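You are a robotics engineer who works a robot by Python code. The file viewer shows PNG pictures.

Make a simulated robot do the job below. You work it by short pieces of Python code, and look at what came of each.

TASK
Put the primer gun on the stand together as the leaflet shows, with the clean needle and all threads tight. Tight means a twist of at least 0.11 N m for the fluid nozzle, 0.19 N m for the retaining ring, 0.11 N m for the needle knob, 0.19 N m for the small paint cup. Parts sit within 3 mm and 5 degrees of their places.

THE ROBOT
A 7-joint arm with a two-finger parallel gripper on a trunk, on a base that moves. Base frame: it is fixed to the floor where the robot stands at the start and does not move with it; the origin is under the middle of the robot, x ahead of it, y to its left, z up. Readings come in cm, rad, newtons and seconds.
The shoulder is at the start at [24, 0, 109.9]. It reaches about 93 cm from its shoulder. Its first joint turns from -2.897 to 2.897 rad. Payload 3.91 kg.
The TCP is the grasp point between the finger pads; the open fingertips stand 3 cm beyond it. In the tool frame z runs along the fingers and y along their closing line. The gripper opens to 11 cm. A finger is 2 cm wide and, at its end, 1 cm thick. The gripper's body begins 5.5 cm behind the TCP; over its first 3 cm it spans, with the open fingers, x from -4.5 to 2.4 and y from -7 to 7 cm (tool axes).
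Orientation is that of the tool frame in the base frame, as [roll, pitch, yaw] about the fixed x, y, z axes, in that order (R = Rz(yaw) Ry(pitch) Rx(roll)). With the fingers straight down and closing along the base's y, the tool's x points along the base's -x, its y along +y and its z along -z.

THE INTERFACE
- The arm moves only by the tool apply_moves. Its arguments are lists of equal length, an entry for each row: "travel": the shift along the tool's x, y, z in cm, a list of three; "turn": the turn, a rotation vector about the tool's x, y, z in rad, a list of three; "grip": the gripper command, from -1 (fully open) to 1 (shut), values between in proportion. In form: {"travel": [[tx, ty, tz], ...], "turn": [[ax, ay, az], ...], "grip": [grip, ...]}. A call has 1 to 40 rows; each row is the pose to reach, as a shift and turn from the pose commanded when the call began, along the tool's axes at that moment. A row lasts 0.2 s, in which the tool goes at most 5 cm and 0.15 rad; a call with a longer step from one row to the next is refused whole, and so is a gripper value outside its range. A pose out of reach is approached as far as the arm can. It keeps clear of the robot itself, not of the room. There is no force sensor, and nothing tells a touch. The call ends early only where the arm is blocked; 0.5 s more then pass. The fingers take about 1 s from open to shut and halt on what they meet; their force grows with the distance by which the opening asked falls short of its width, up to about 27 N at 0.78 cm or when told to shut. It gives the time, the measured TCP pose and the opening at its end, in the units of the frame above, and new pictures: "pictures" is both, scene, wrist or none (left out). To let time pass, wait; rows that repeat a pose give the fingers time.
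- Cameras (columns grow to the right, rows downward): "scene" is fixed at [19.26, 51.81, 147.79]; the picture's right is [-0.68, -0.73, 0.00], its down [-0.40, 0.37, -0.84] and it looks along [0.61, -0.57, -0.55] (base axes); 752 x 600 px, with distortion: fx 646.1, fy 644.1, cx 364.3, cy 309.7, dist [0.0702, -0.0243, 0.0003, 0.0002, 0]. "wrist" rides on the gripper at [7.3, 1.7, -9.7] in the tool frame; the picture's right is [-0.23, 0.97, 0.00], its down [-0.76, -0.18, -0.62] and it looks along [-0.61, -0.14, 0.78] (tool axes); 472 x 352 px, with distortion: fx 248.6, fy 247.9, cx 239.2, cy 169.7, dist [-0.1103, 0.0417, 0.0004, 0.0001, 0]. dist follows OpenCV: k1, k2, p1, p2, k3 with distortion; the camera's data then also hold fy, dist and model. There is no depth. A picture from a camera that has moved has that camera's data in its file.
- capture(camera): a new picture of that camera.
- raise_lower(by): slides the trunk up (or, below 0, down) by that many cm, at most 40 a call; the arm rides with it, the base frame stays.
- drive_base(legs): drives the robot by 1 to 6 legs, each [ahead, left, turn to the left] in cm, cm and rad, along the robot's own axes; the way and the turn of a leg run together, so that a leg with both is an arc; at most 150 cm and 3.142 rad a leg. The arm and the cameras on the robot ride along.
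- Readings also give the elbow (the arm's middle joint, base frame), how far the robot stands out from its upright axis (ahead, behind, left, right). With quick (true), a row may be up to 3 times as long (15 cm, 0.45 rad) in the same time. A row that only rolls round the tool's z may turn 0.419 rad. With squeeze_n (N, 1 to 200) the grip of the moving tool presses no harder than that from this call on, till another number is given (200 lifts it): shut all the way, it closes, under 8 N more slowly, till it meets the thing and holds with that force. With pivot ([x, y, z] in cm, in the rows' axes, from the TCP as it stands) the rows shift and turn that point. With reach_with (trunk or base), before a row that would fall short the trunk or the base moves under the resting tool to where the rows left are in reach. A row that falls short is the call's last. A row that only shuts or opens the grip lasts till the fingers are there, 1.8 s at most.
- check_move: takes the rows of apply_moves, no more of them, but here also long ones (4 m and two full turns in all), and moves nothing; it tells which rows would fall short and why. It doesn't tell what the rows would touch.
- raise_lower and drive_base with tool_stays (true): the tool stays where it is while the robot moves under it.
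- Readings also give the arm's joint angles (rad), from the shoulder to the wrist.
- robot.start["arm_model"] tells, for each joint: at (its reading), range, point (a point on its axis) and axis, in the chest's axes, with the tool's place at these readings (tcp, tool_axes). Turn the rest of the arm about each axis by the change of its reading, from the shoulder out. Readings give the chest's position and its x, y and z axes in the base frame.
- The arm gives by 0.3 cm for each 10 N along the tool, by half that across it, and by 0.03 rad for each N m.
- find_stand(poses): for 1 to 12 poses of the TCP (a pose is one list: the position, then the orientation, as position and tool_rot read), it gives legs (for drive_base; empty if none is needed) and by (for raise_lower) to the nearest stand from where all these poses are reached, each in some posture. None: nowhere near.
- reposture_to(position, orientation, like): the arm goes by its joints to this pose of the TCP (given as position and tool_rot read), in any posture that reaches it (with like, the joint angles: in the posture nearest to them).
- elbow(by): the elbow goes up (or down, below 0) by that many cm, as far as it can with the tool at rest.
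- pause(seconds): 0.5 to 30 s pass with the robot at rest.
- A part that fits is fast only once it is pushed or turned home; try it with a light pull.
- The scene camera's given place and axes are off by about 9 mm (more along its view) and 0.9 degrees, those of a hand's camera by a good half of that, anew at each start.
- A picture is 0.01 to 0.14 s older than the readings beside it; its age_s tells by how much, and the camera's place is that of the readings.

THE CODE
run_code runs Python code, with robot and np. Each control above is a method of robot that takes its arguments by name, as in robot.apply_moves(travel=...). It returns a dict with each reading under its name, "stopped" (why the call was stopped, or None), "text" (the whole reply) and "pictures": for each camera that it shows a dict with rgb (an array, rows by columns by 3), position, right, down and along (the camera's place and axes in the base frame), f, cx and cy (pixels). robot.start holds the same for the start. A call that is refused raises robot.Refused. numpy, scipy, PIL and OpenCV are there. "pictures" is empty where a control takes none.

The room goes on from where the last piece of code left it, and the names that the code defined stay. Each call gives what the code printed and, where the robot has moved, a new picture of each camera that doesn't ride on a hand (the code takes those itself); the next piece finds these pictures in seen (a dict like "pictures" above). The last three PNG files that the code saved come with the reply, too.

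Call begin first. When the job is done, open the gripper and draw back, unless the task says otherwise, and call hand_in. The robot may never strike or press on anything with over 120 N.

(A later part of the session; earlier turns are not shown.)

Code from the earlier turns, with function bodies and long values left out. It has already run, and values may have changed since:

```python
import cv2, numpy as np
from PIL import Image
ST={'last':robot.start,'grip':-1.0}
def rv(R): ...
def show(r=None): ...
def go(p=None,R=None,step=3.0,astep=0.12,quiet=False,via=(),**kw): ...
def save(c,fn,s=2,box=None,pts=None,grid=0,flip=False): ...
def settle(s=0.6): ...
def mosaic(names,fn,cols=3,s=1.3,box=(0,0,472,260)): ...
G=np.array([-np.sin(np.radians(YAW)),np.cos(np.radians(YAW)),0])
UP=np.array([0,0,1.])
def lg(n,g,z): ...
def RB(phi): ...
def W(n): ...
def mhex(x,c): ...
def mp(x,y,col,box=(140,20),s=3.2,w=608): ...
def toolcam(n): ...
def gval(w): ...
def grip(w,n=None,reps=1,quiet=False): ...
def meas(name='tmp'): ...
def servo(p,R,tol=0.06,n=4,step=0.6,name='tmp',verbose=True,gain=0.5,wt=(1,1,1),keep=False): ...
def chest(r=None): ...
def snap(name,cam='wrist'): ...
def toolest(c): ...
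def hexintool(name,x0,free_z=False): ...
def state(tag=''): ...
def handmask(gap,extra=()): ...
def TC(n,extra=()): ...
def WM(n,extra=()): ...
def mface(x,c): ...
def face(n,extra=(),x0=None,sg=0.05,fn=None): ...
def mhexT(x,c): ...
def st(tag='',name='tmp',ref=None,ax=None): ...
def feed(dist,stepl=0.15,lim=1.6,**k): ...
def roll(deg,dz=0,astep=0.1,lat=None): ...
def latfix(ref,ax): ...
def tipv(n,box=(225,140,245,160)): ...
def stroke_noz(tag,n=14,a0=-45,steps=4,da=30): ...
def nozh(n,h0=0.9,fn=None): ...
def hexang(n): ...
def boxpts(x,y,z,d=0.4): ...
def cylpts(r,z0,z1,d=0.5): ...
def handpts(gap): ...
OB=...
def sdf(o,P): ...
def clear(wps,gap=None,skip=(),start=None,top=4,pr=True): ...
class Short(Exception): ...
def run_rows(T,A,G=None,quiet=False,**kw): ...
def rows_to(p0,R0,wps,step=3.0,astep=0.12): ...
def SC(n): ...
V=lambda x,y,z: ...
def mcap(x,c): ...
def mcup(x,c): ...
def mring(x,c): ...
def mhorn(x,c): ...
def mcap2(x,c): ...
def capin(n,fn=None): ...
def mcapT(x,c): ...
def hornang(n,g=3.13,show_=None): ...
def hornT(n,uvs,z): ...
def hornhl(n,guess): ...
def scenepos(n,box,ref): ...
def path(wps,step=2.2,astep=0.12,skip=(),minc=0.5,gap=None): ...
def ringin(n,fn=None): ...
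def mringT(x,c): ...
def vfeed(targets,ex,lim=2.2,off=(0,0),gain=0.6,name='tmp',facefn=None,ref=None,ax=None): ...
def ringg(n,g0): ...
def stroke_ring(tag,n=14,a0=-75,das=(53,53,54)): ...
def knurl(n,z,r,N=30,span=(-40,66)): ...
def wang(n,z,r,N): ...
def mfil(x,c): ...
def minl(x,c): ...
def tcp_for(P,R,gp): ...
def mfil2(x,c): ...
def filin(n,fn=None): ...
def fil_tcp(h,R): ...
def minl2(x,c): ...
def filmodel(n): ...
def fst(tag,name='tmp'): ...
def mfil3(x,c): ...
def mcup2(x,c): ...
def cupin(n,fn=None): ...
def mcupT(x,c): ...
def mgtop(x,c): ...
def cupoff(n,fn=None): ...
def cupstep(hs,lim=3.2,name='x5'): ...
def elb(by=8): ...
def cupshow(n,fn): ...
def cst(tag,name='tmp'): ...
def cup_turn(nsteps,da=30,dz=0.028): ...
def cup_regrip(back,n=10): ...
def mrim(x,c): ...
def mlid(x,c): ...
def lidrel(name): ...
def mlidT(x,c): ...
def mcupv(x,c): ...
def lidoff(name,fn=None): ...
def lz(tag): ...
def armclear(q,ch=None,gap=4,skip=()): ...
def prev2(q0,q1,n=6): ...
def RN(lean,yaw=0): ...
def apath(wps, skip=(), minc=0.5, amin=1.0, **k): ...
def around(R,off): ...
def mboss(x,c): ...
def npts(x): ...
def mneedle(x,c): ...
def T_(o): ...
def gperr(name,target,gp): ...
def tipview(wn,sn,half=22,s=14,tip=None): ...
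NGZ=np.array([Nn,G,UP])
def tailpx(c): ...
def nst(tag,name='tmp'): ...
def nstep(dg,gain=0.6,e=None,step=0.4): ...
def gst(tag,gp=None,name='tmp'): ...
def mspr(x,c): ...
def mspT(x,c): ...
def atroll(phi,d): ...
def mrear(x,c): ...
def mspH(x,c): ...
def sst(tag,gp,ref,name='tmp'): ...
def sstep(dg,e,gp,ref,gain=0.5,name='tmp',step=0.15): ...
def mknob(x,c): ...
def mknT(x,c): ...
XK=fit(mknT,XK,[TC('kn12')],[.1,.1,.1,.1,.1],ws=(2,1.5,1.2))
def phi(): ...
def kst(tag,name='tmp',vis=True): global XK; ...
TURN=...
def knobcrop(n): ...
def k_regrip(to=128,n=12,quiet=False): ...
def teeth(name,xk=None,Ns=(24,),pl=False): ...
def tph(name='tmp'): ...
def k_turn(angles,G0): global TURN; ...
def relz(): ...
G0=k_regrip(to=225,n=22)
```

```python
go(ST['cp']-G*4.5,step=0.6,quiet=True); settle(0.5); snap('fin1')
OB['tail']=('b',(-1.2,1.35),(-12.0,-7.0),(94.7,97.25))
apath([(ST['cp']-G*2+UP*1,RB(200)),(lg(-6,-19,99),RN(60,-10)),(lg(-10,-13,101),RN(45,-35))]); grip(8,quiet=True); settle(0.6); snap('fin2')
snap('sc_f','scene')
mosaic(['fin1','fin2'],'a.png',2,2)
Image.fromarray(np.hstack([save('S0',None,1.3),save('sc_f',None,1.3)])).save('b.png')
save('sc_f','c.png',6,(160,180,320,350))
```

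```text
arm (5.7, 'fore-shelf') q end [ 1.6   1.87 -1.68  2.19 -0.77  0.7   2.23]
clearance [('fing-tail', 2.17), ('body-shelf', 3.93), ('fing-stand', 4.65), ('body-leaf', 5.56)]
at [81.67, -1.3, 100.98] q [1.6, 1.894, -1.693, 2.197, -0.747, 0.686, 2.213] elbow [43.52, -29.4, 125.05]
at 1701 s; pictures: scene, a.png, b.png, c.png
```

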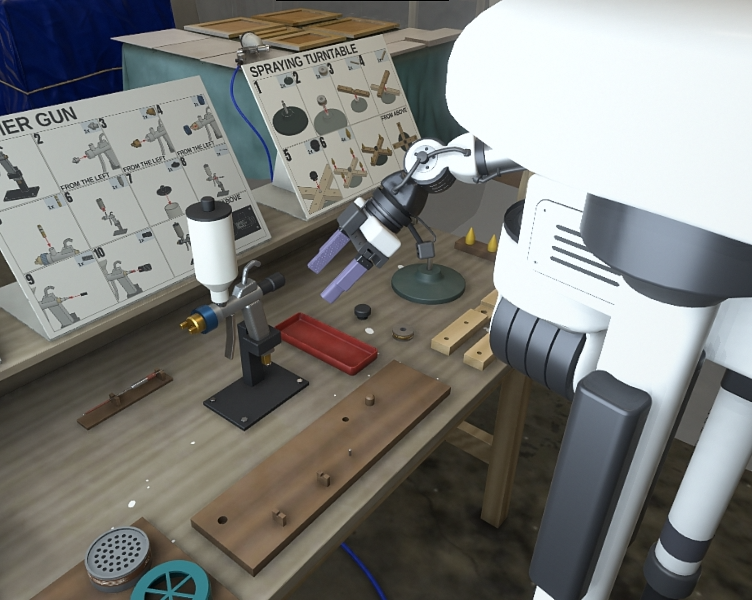

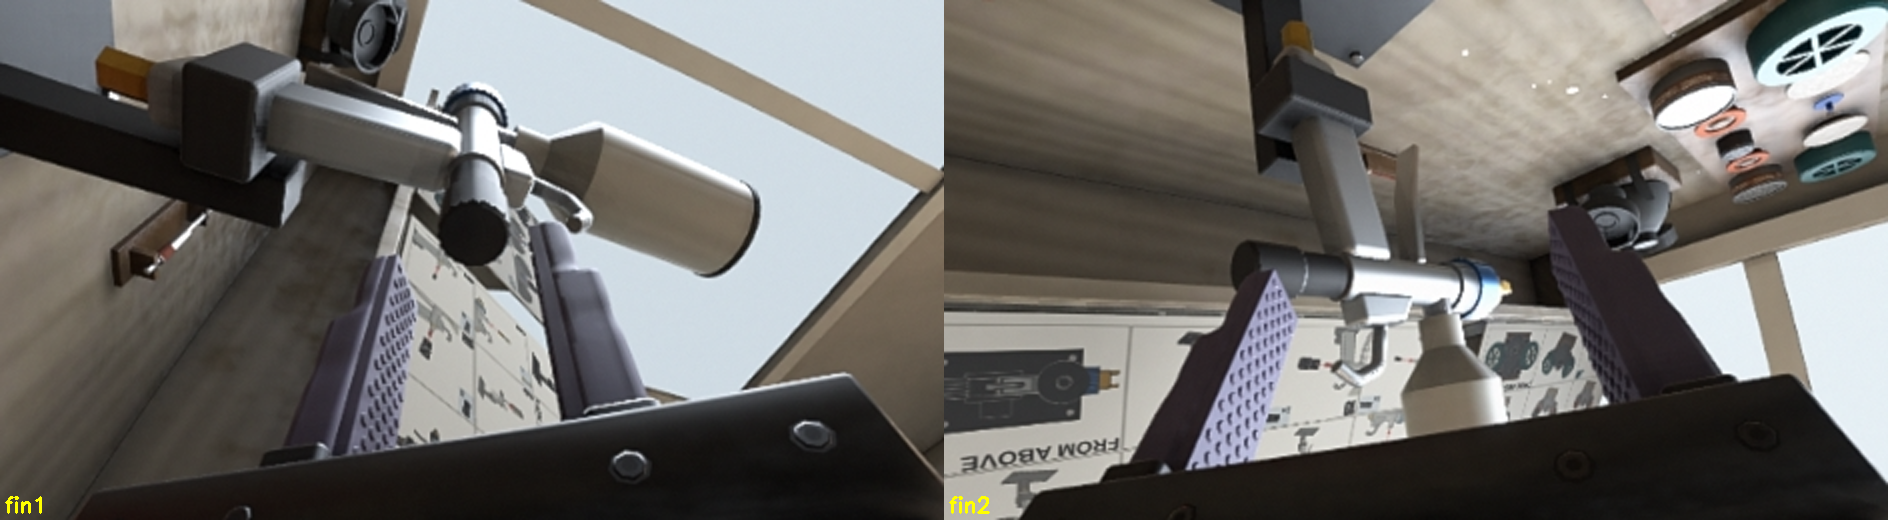

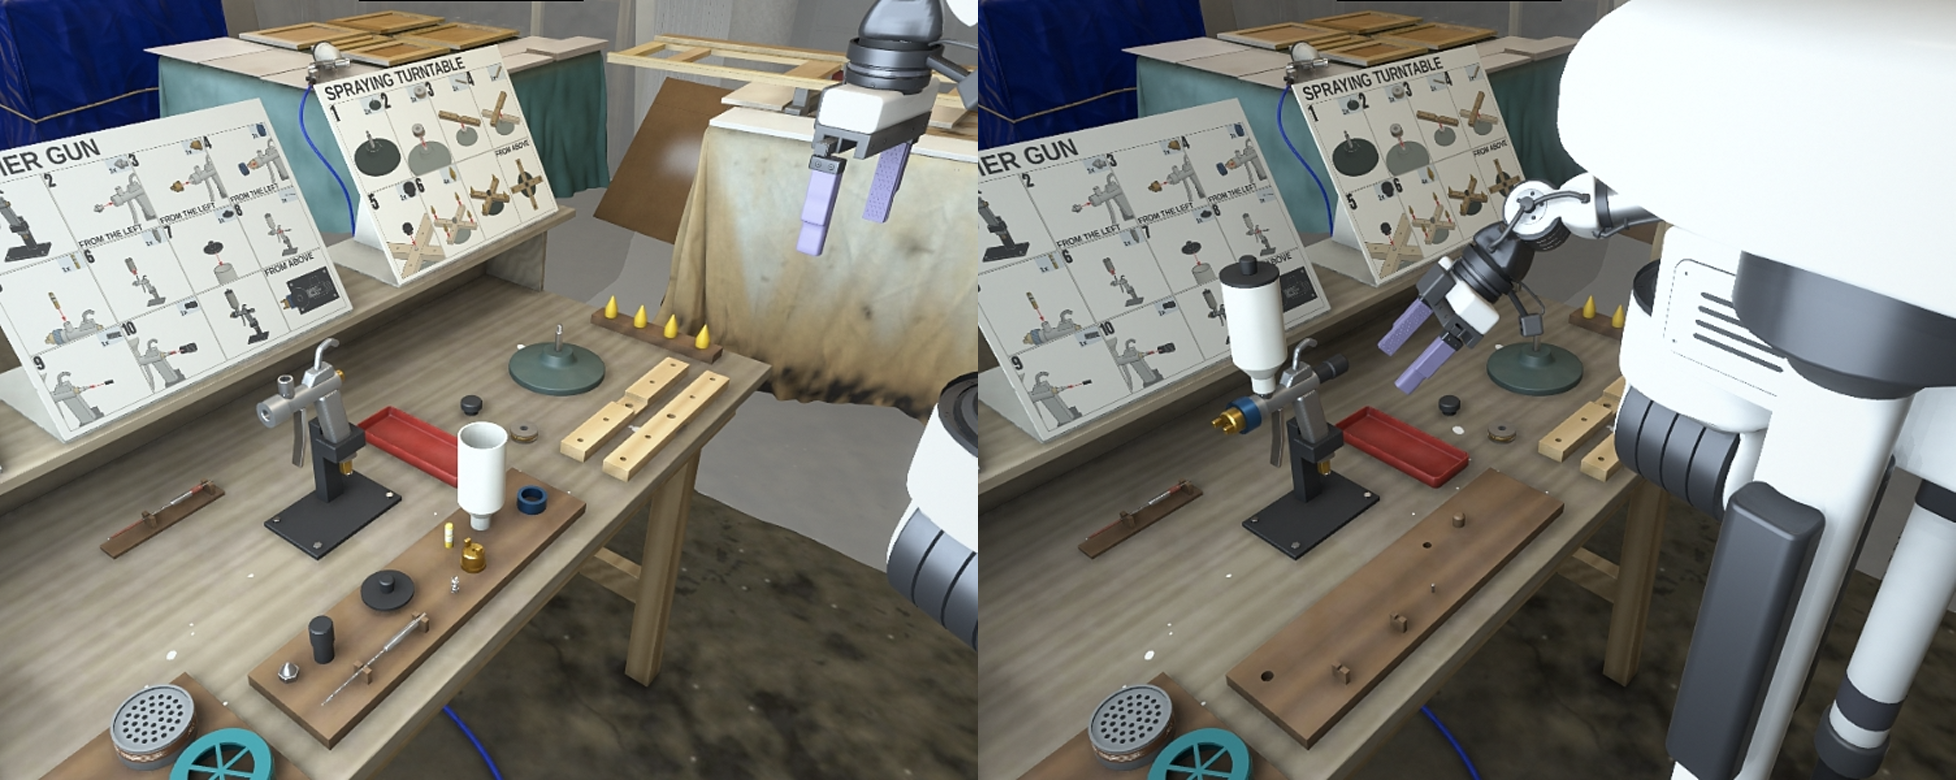

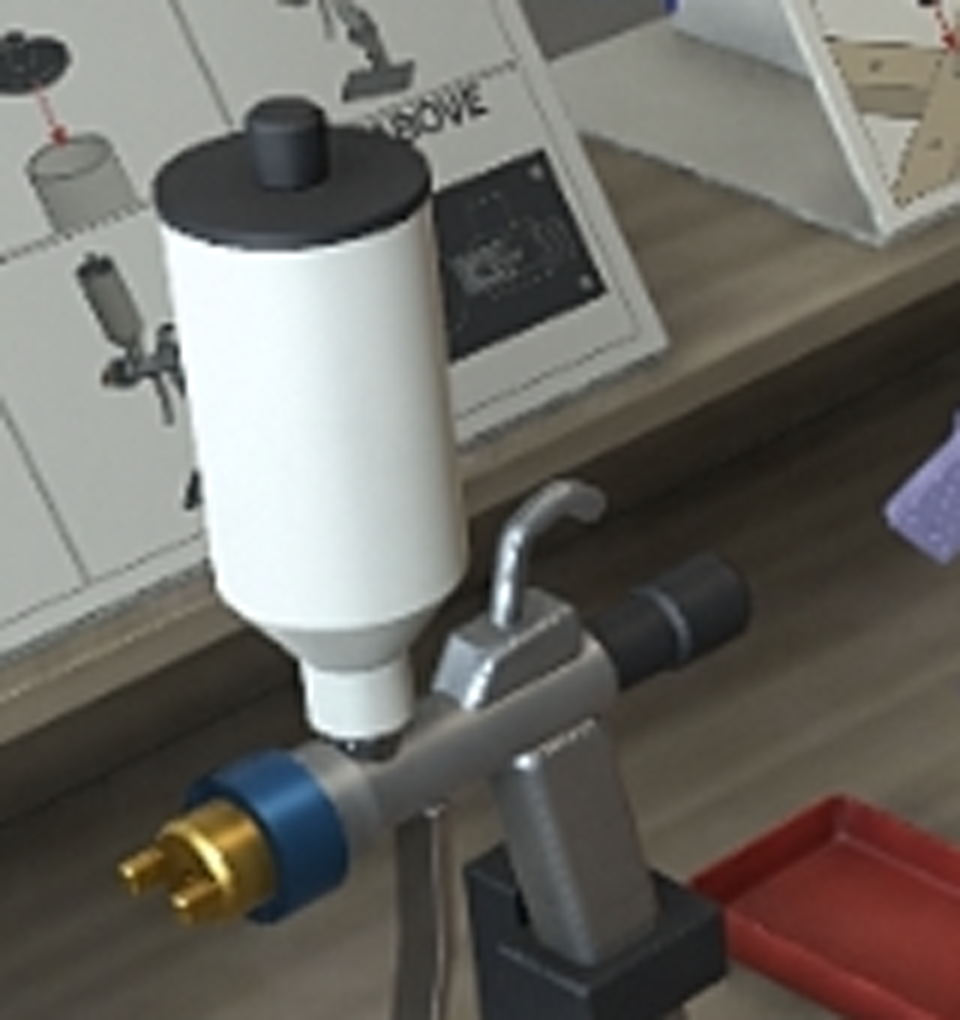

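```python
a=save('fin1',None,7,(300,50,400,150)); b=save('fin2',None,7,(135,95,295,195),flip=True); Image.fromarray(np.hstack([a,b])).save('a.png')
apath([(lg(-16,-17,106),RN(25,-10)),(lg(-20,-16,113),RN(5,15))]); grip(11,n=200,quiet=True); settle(1.0); show()
snap('sc_end','scene'); Image.fromarray(np.hstack([save(n,None,5,(160,180,320,350)) for n in ['sc_f','sc_end']])).save('b.png')
```

```text
arm (20.5, 'wr-hook') q end [ 1.69  2.16 -1.24  2.19 -0.82  1.46  1.72]
clearance [('fing-tail', 5.46), ('fing-hook', 7.51), ('fing-gun', 7.84), ('fing-boss', 8.08)]
at [72.54, -5.61, 113.08] q [1.59, 1.958, -1.168, 2.183, -0.939, 1.621, 1.866] elbow [43.74, -28.26, 128.83]
t 1706.0 pos [ 72.54  -5.6  113.06] err(mm) [1.9 1.6 0.6] rerr(tool,mrad) [2.9 0.3 3.6] gap 10.95 q [1.59, 1.962, -1.168, 2.183, -0.939, 1.623, 1.866] stop None
at 1706 s; pictures: scene, a.png, b.png
```

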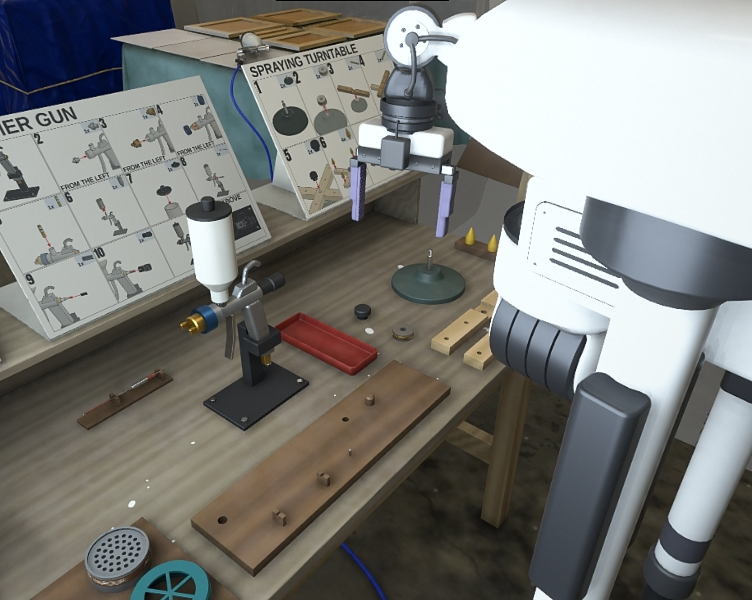

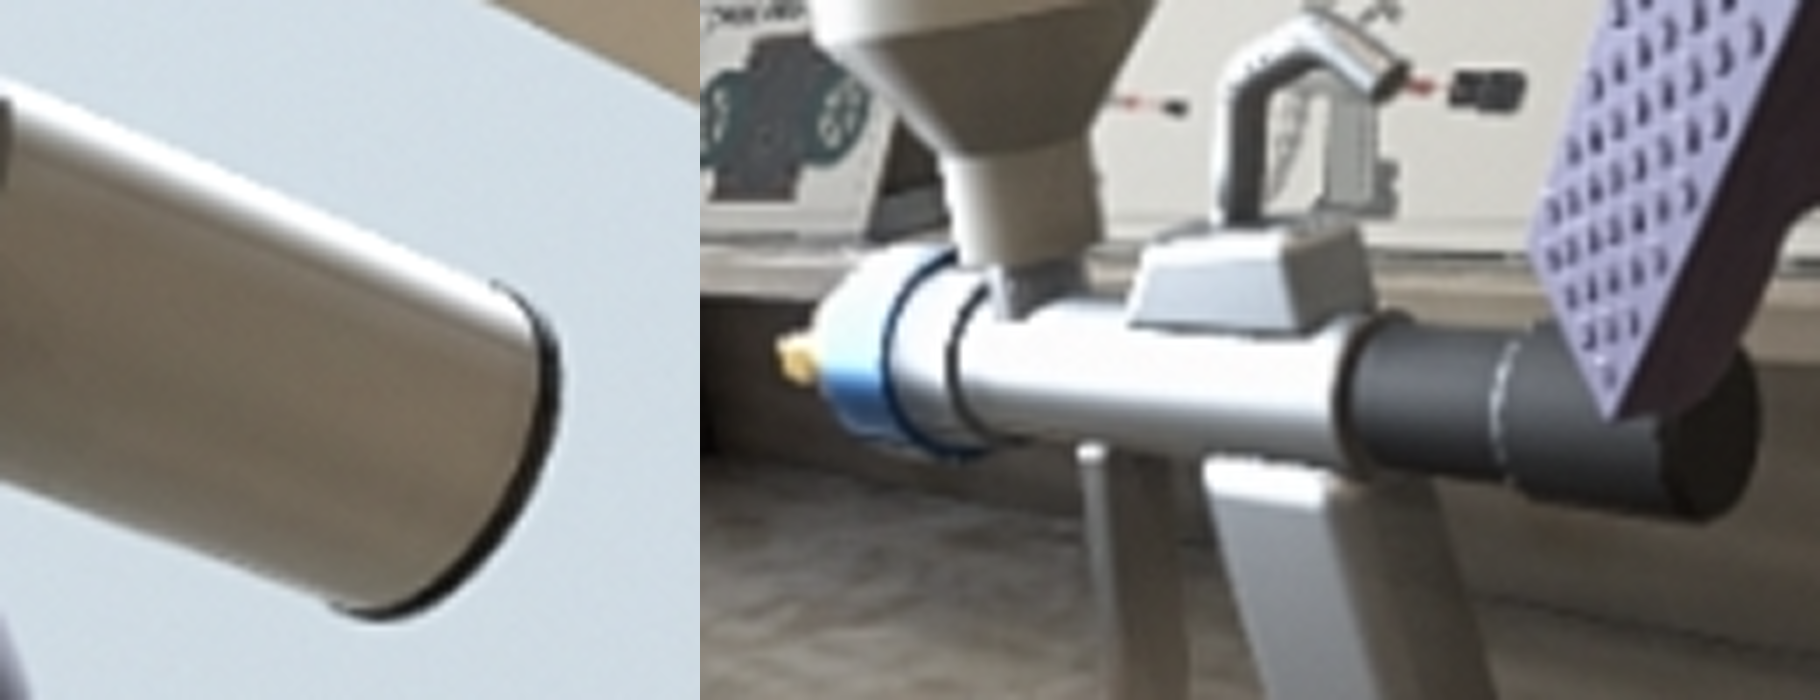

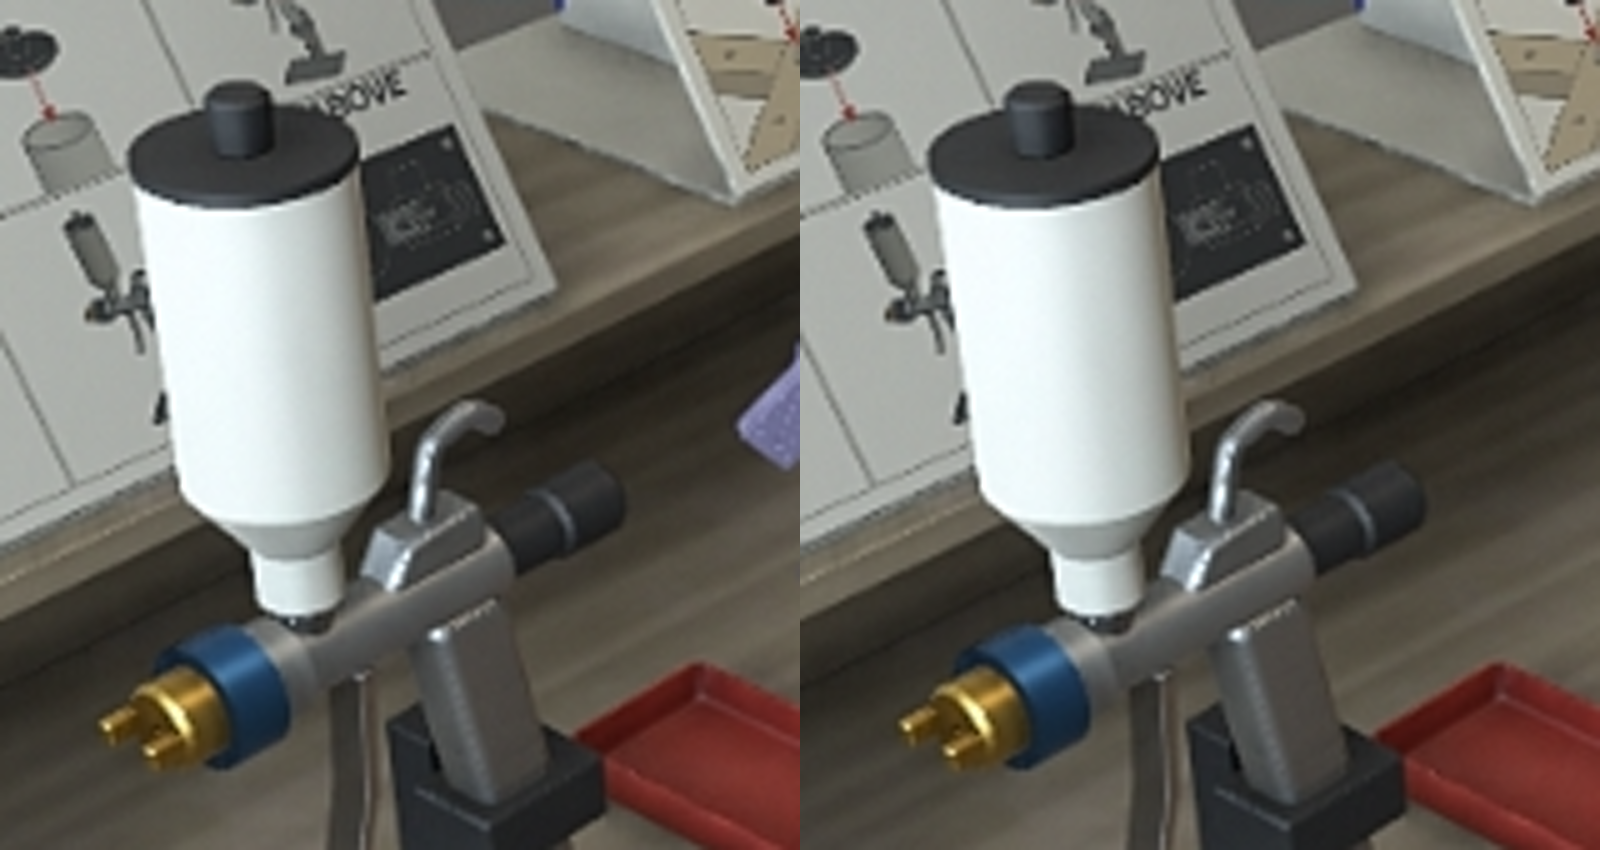

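Request:
hand_in()

```text
Handed in.
```

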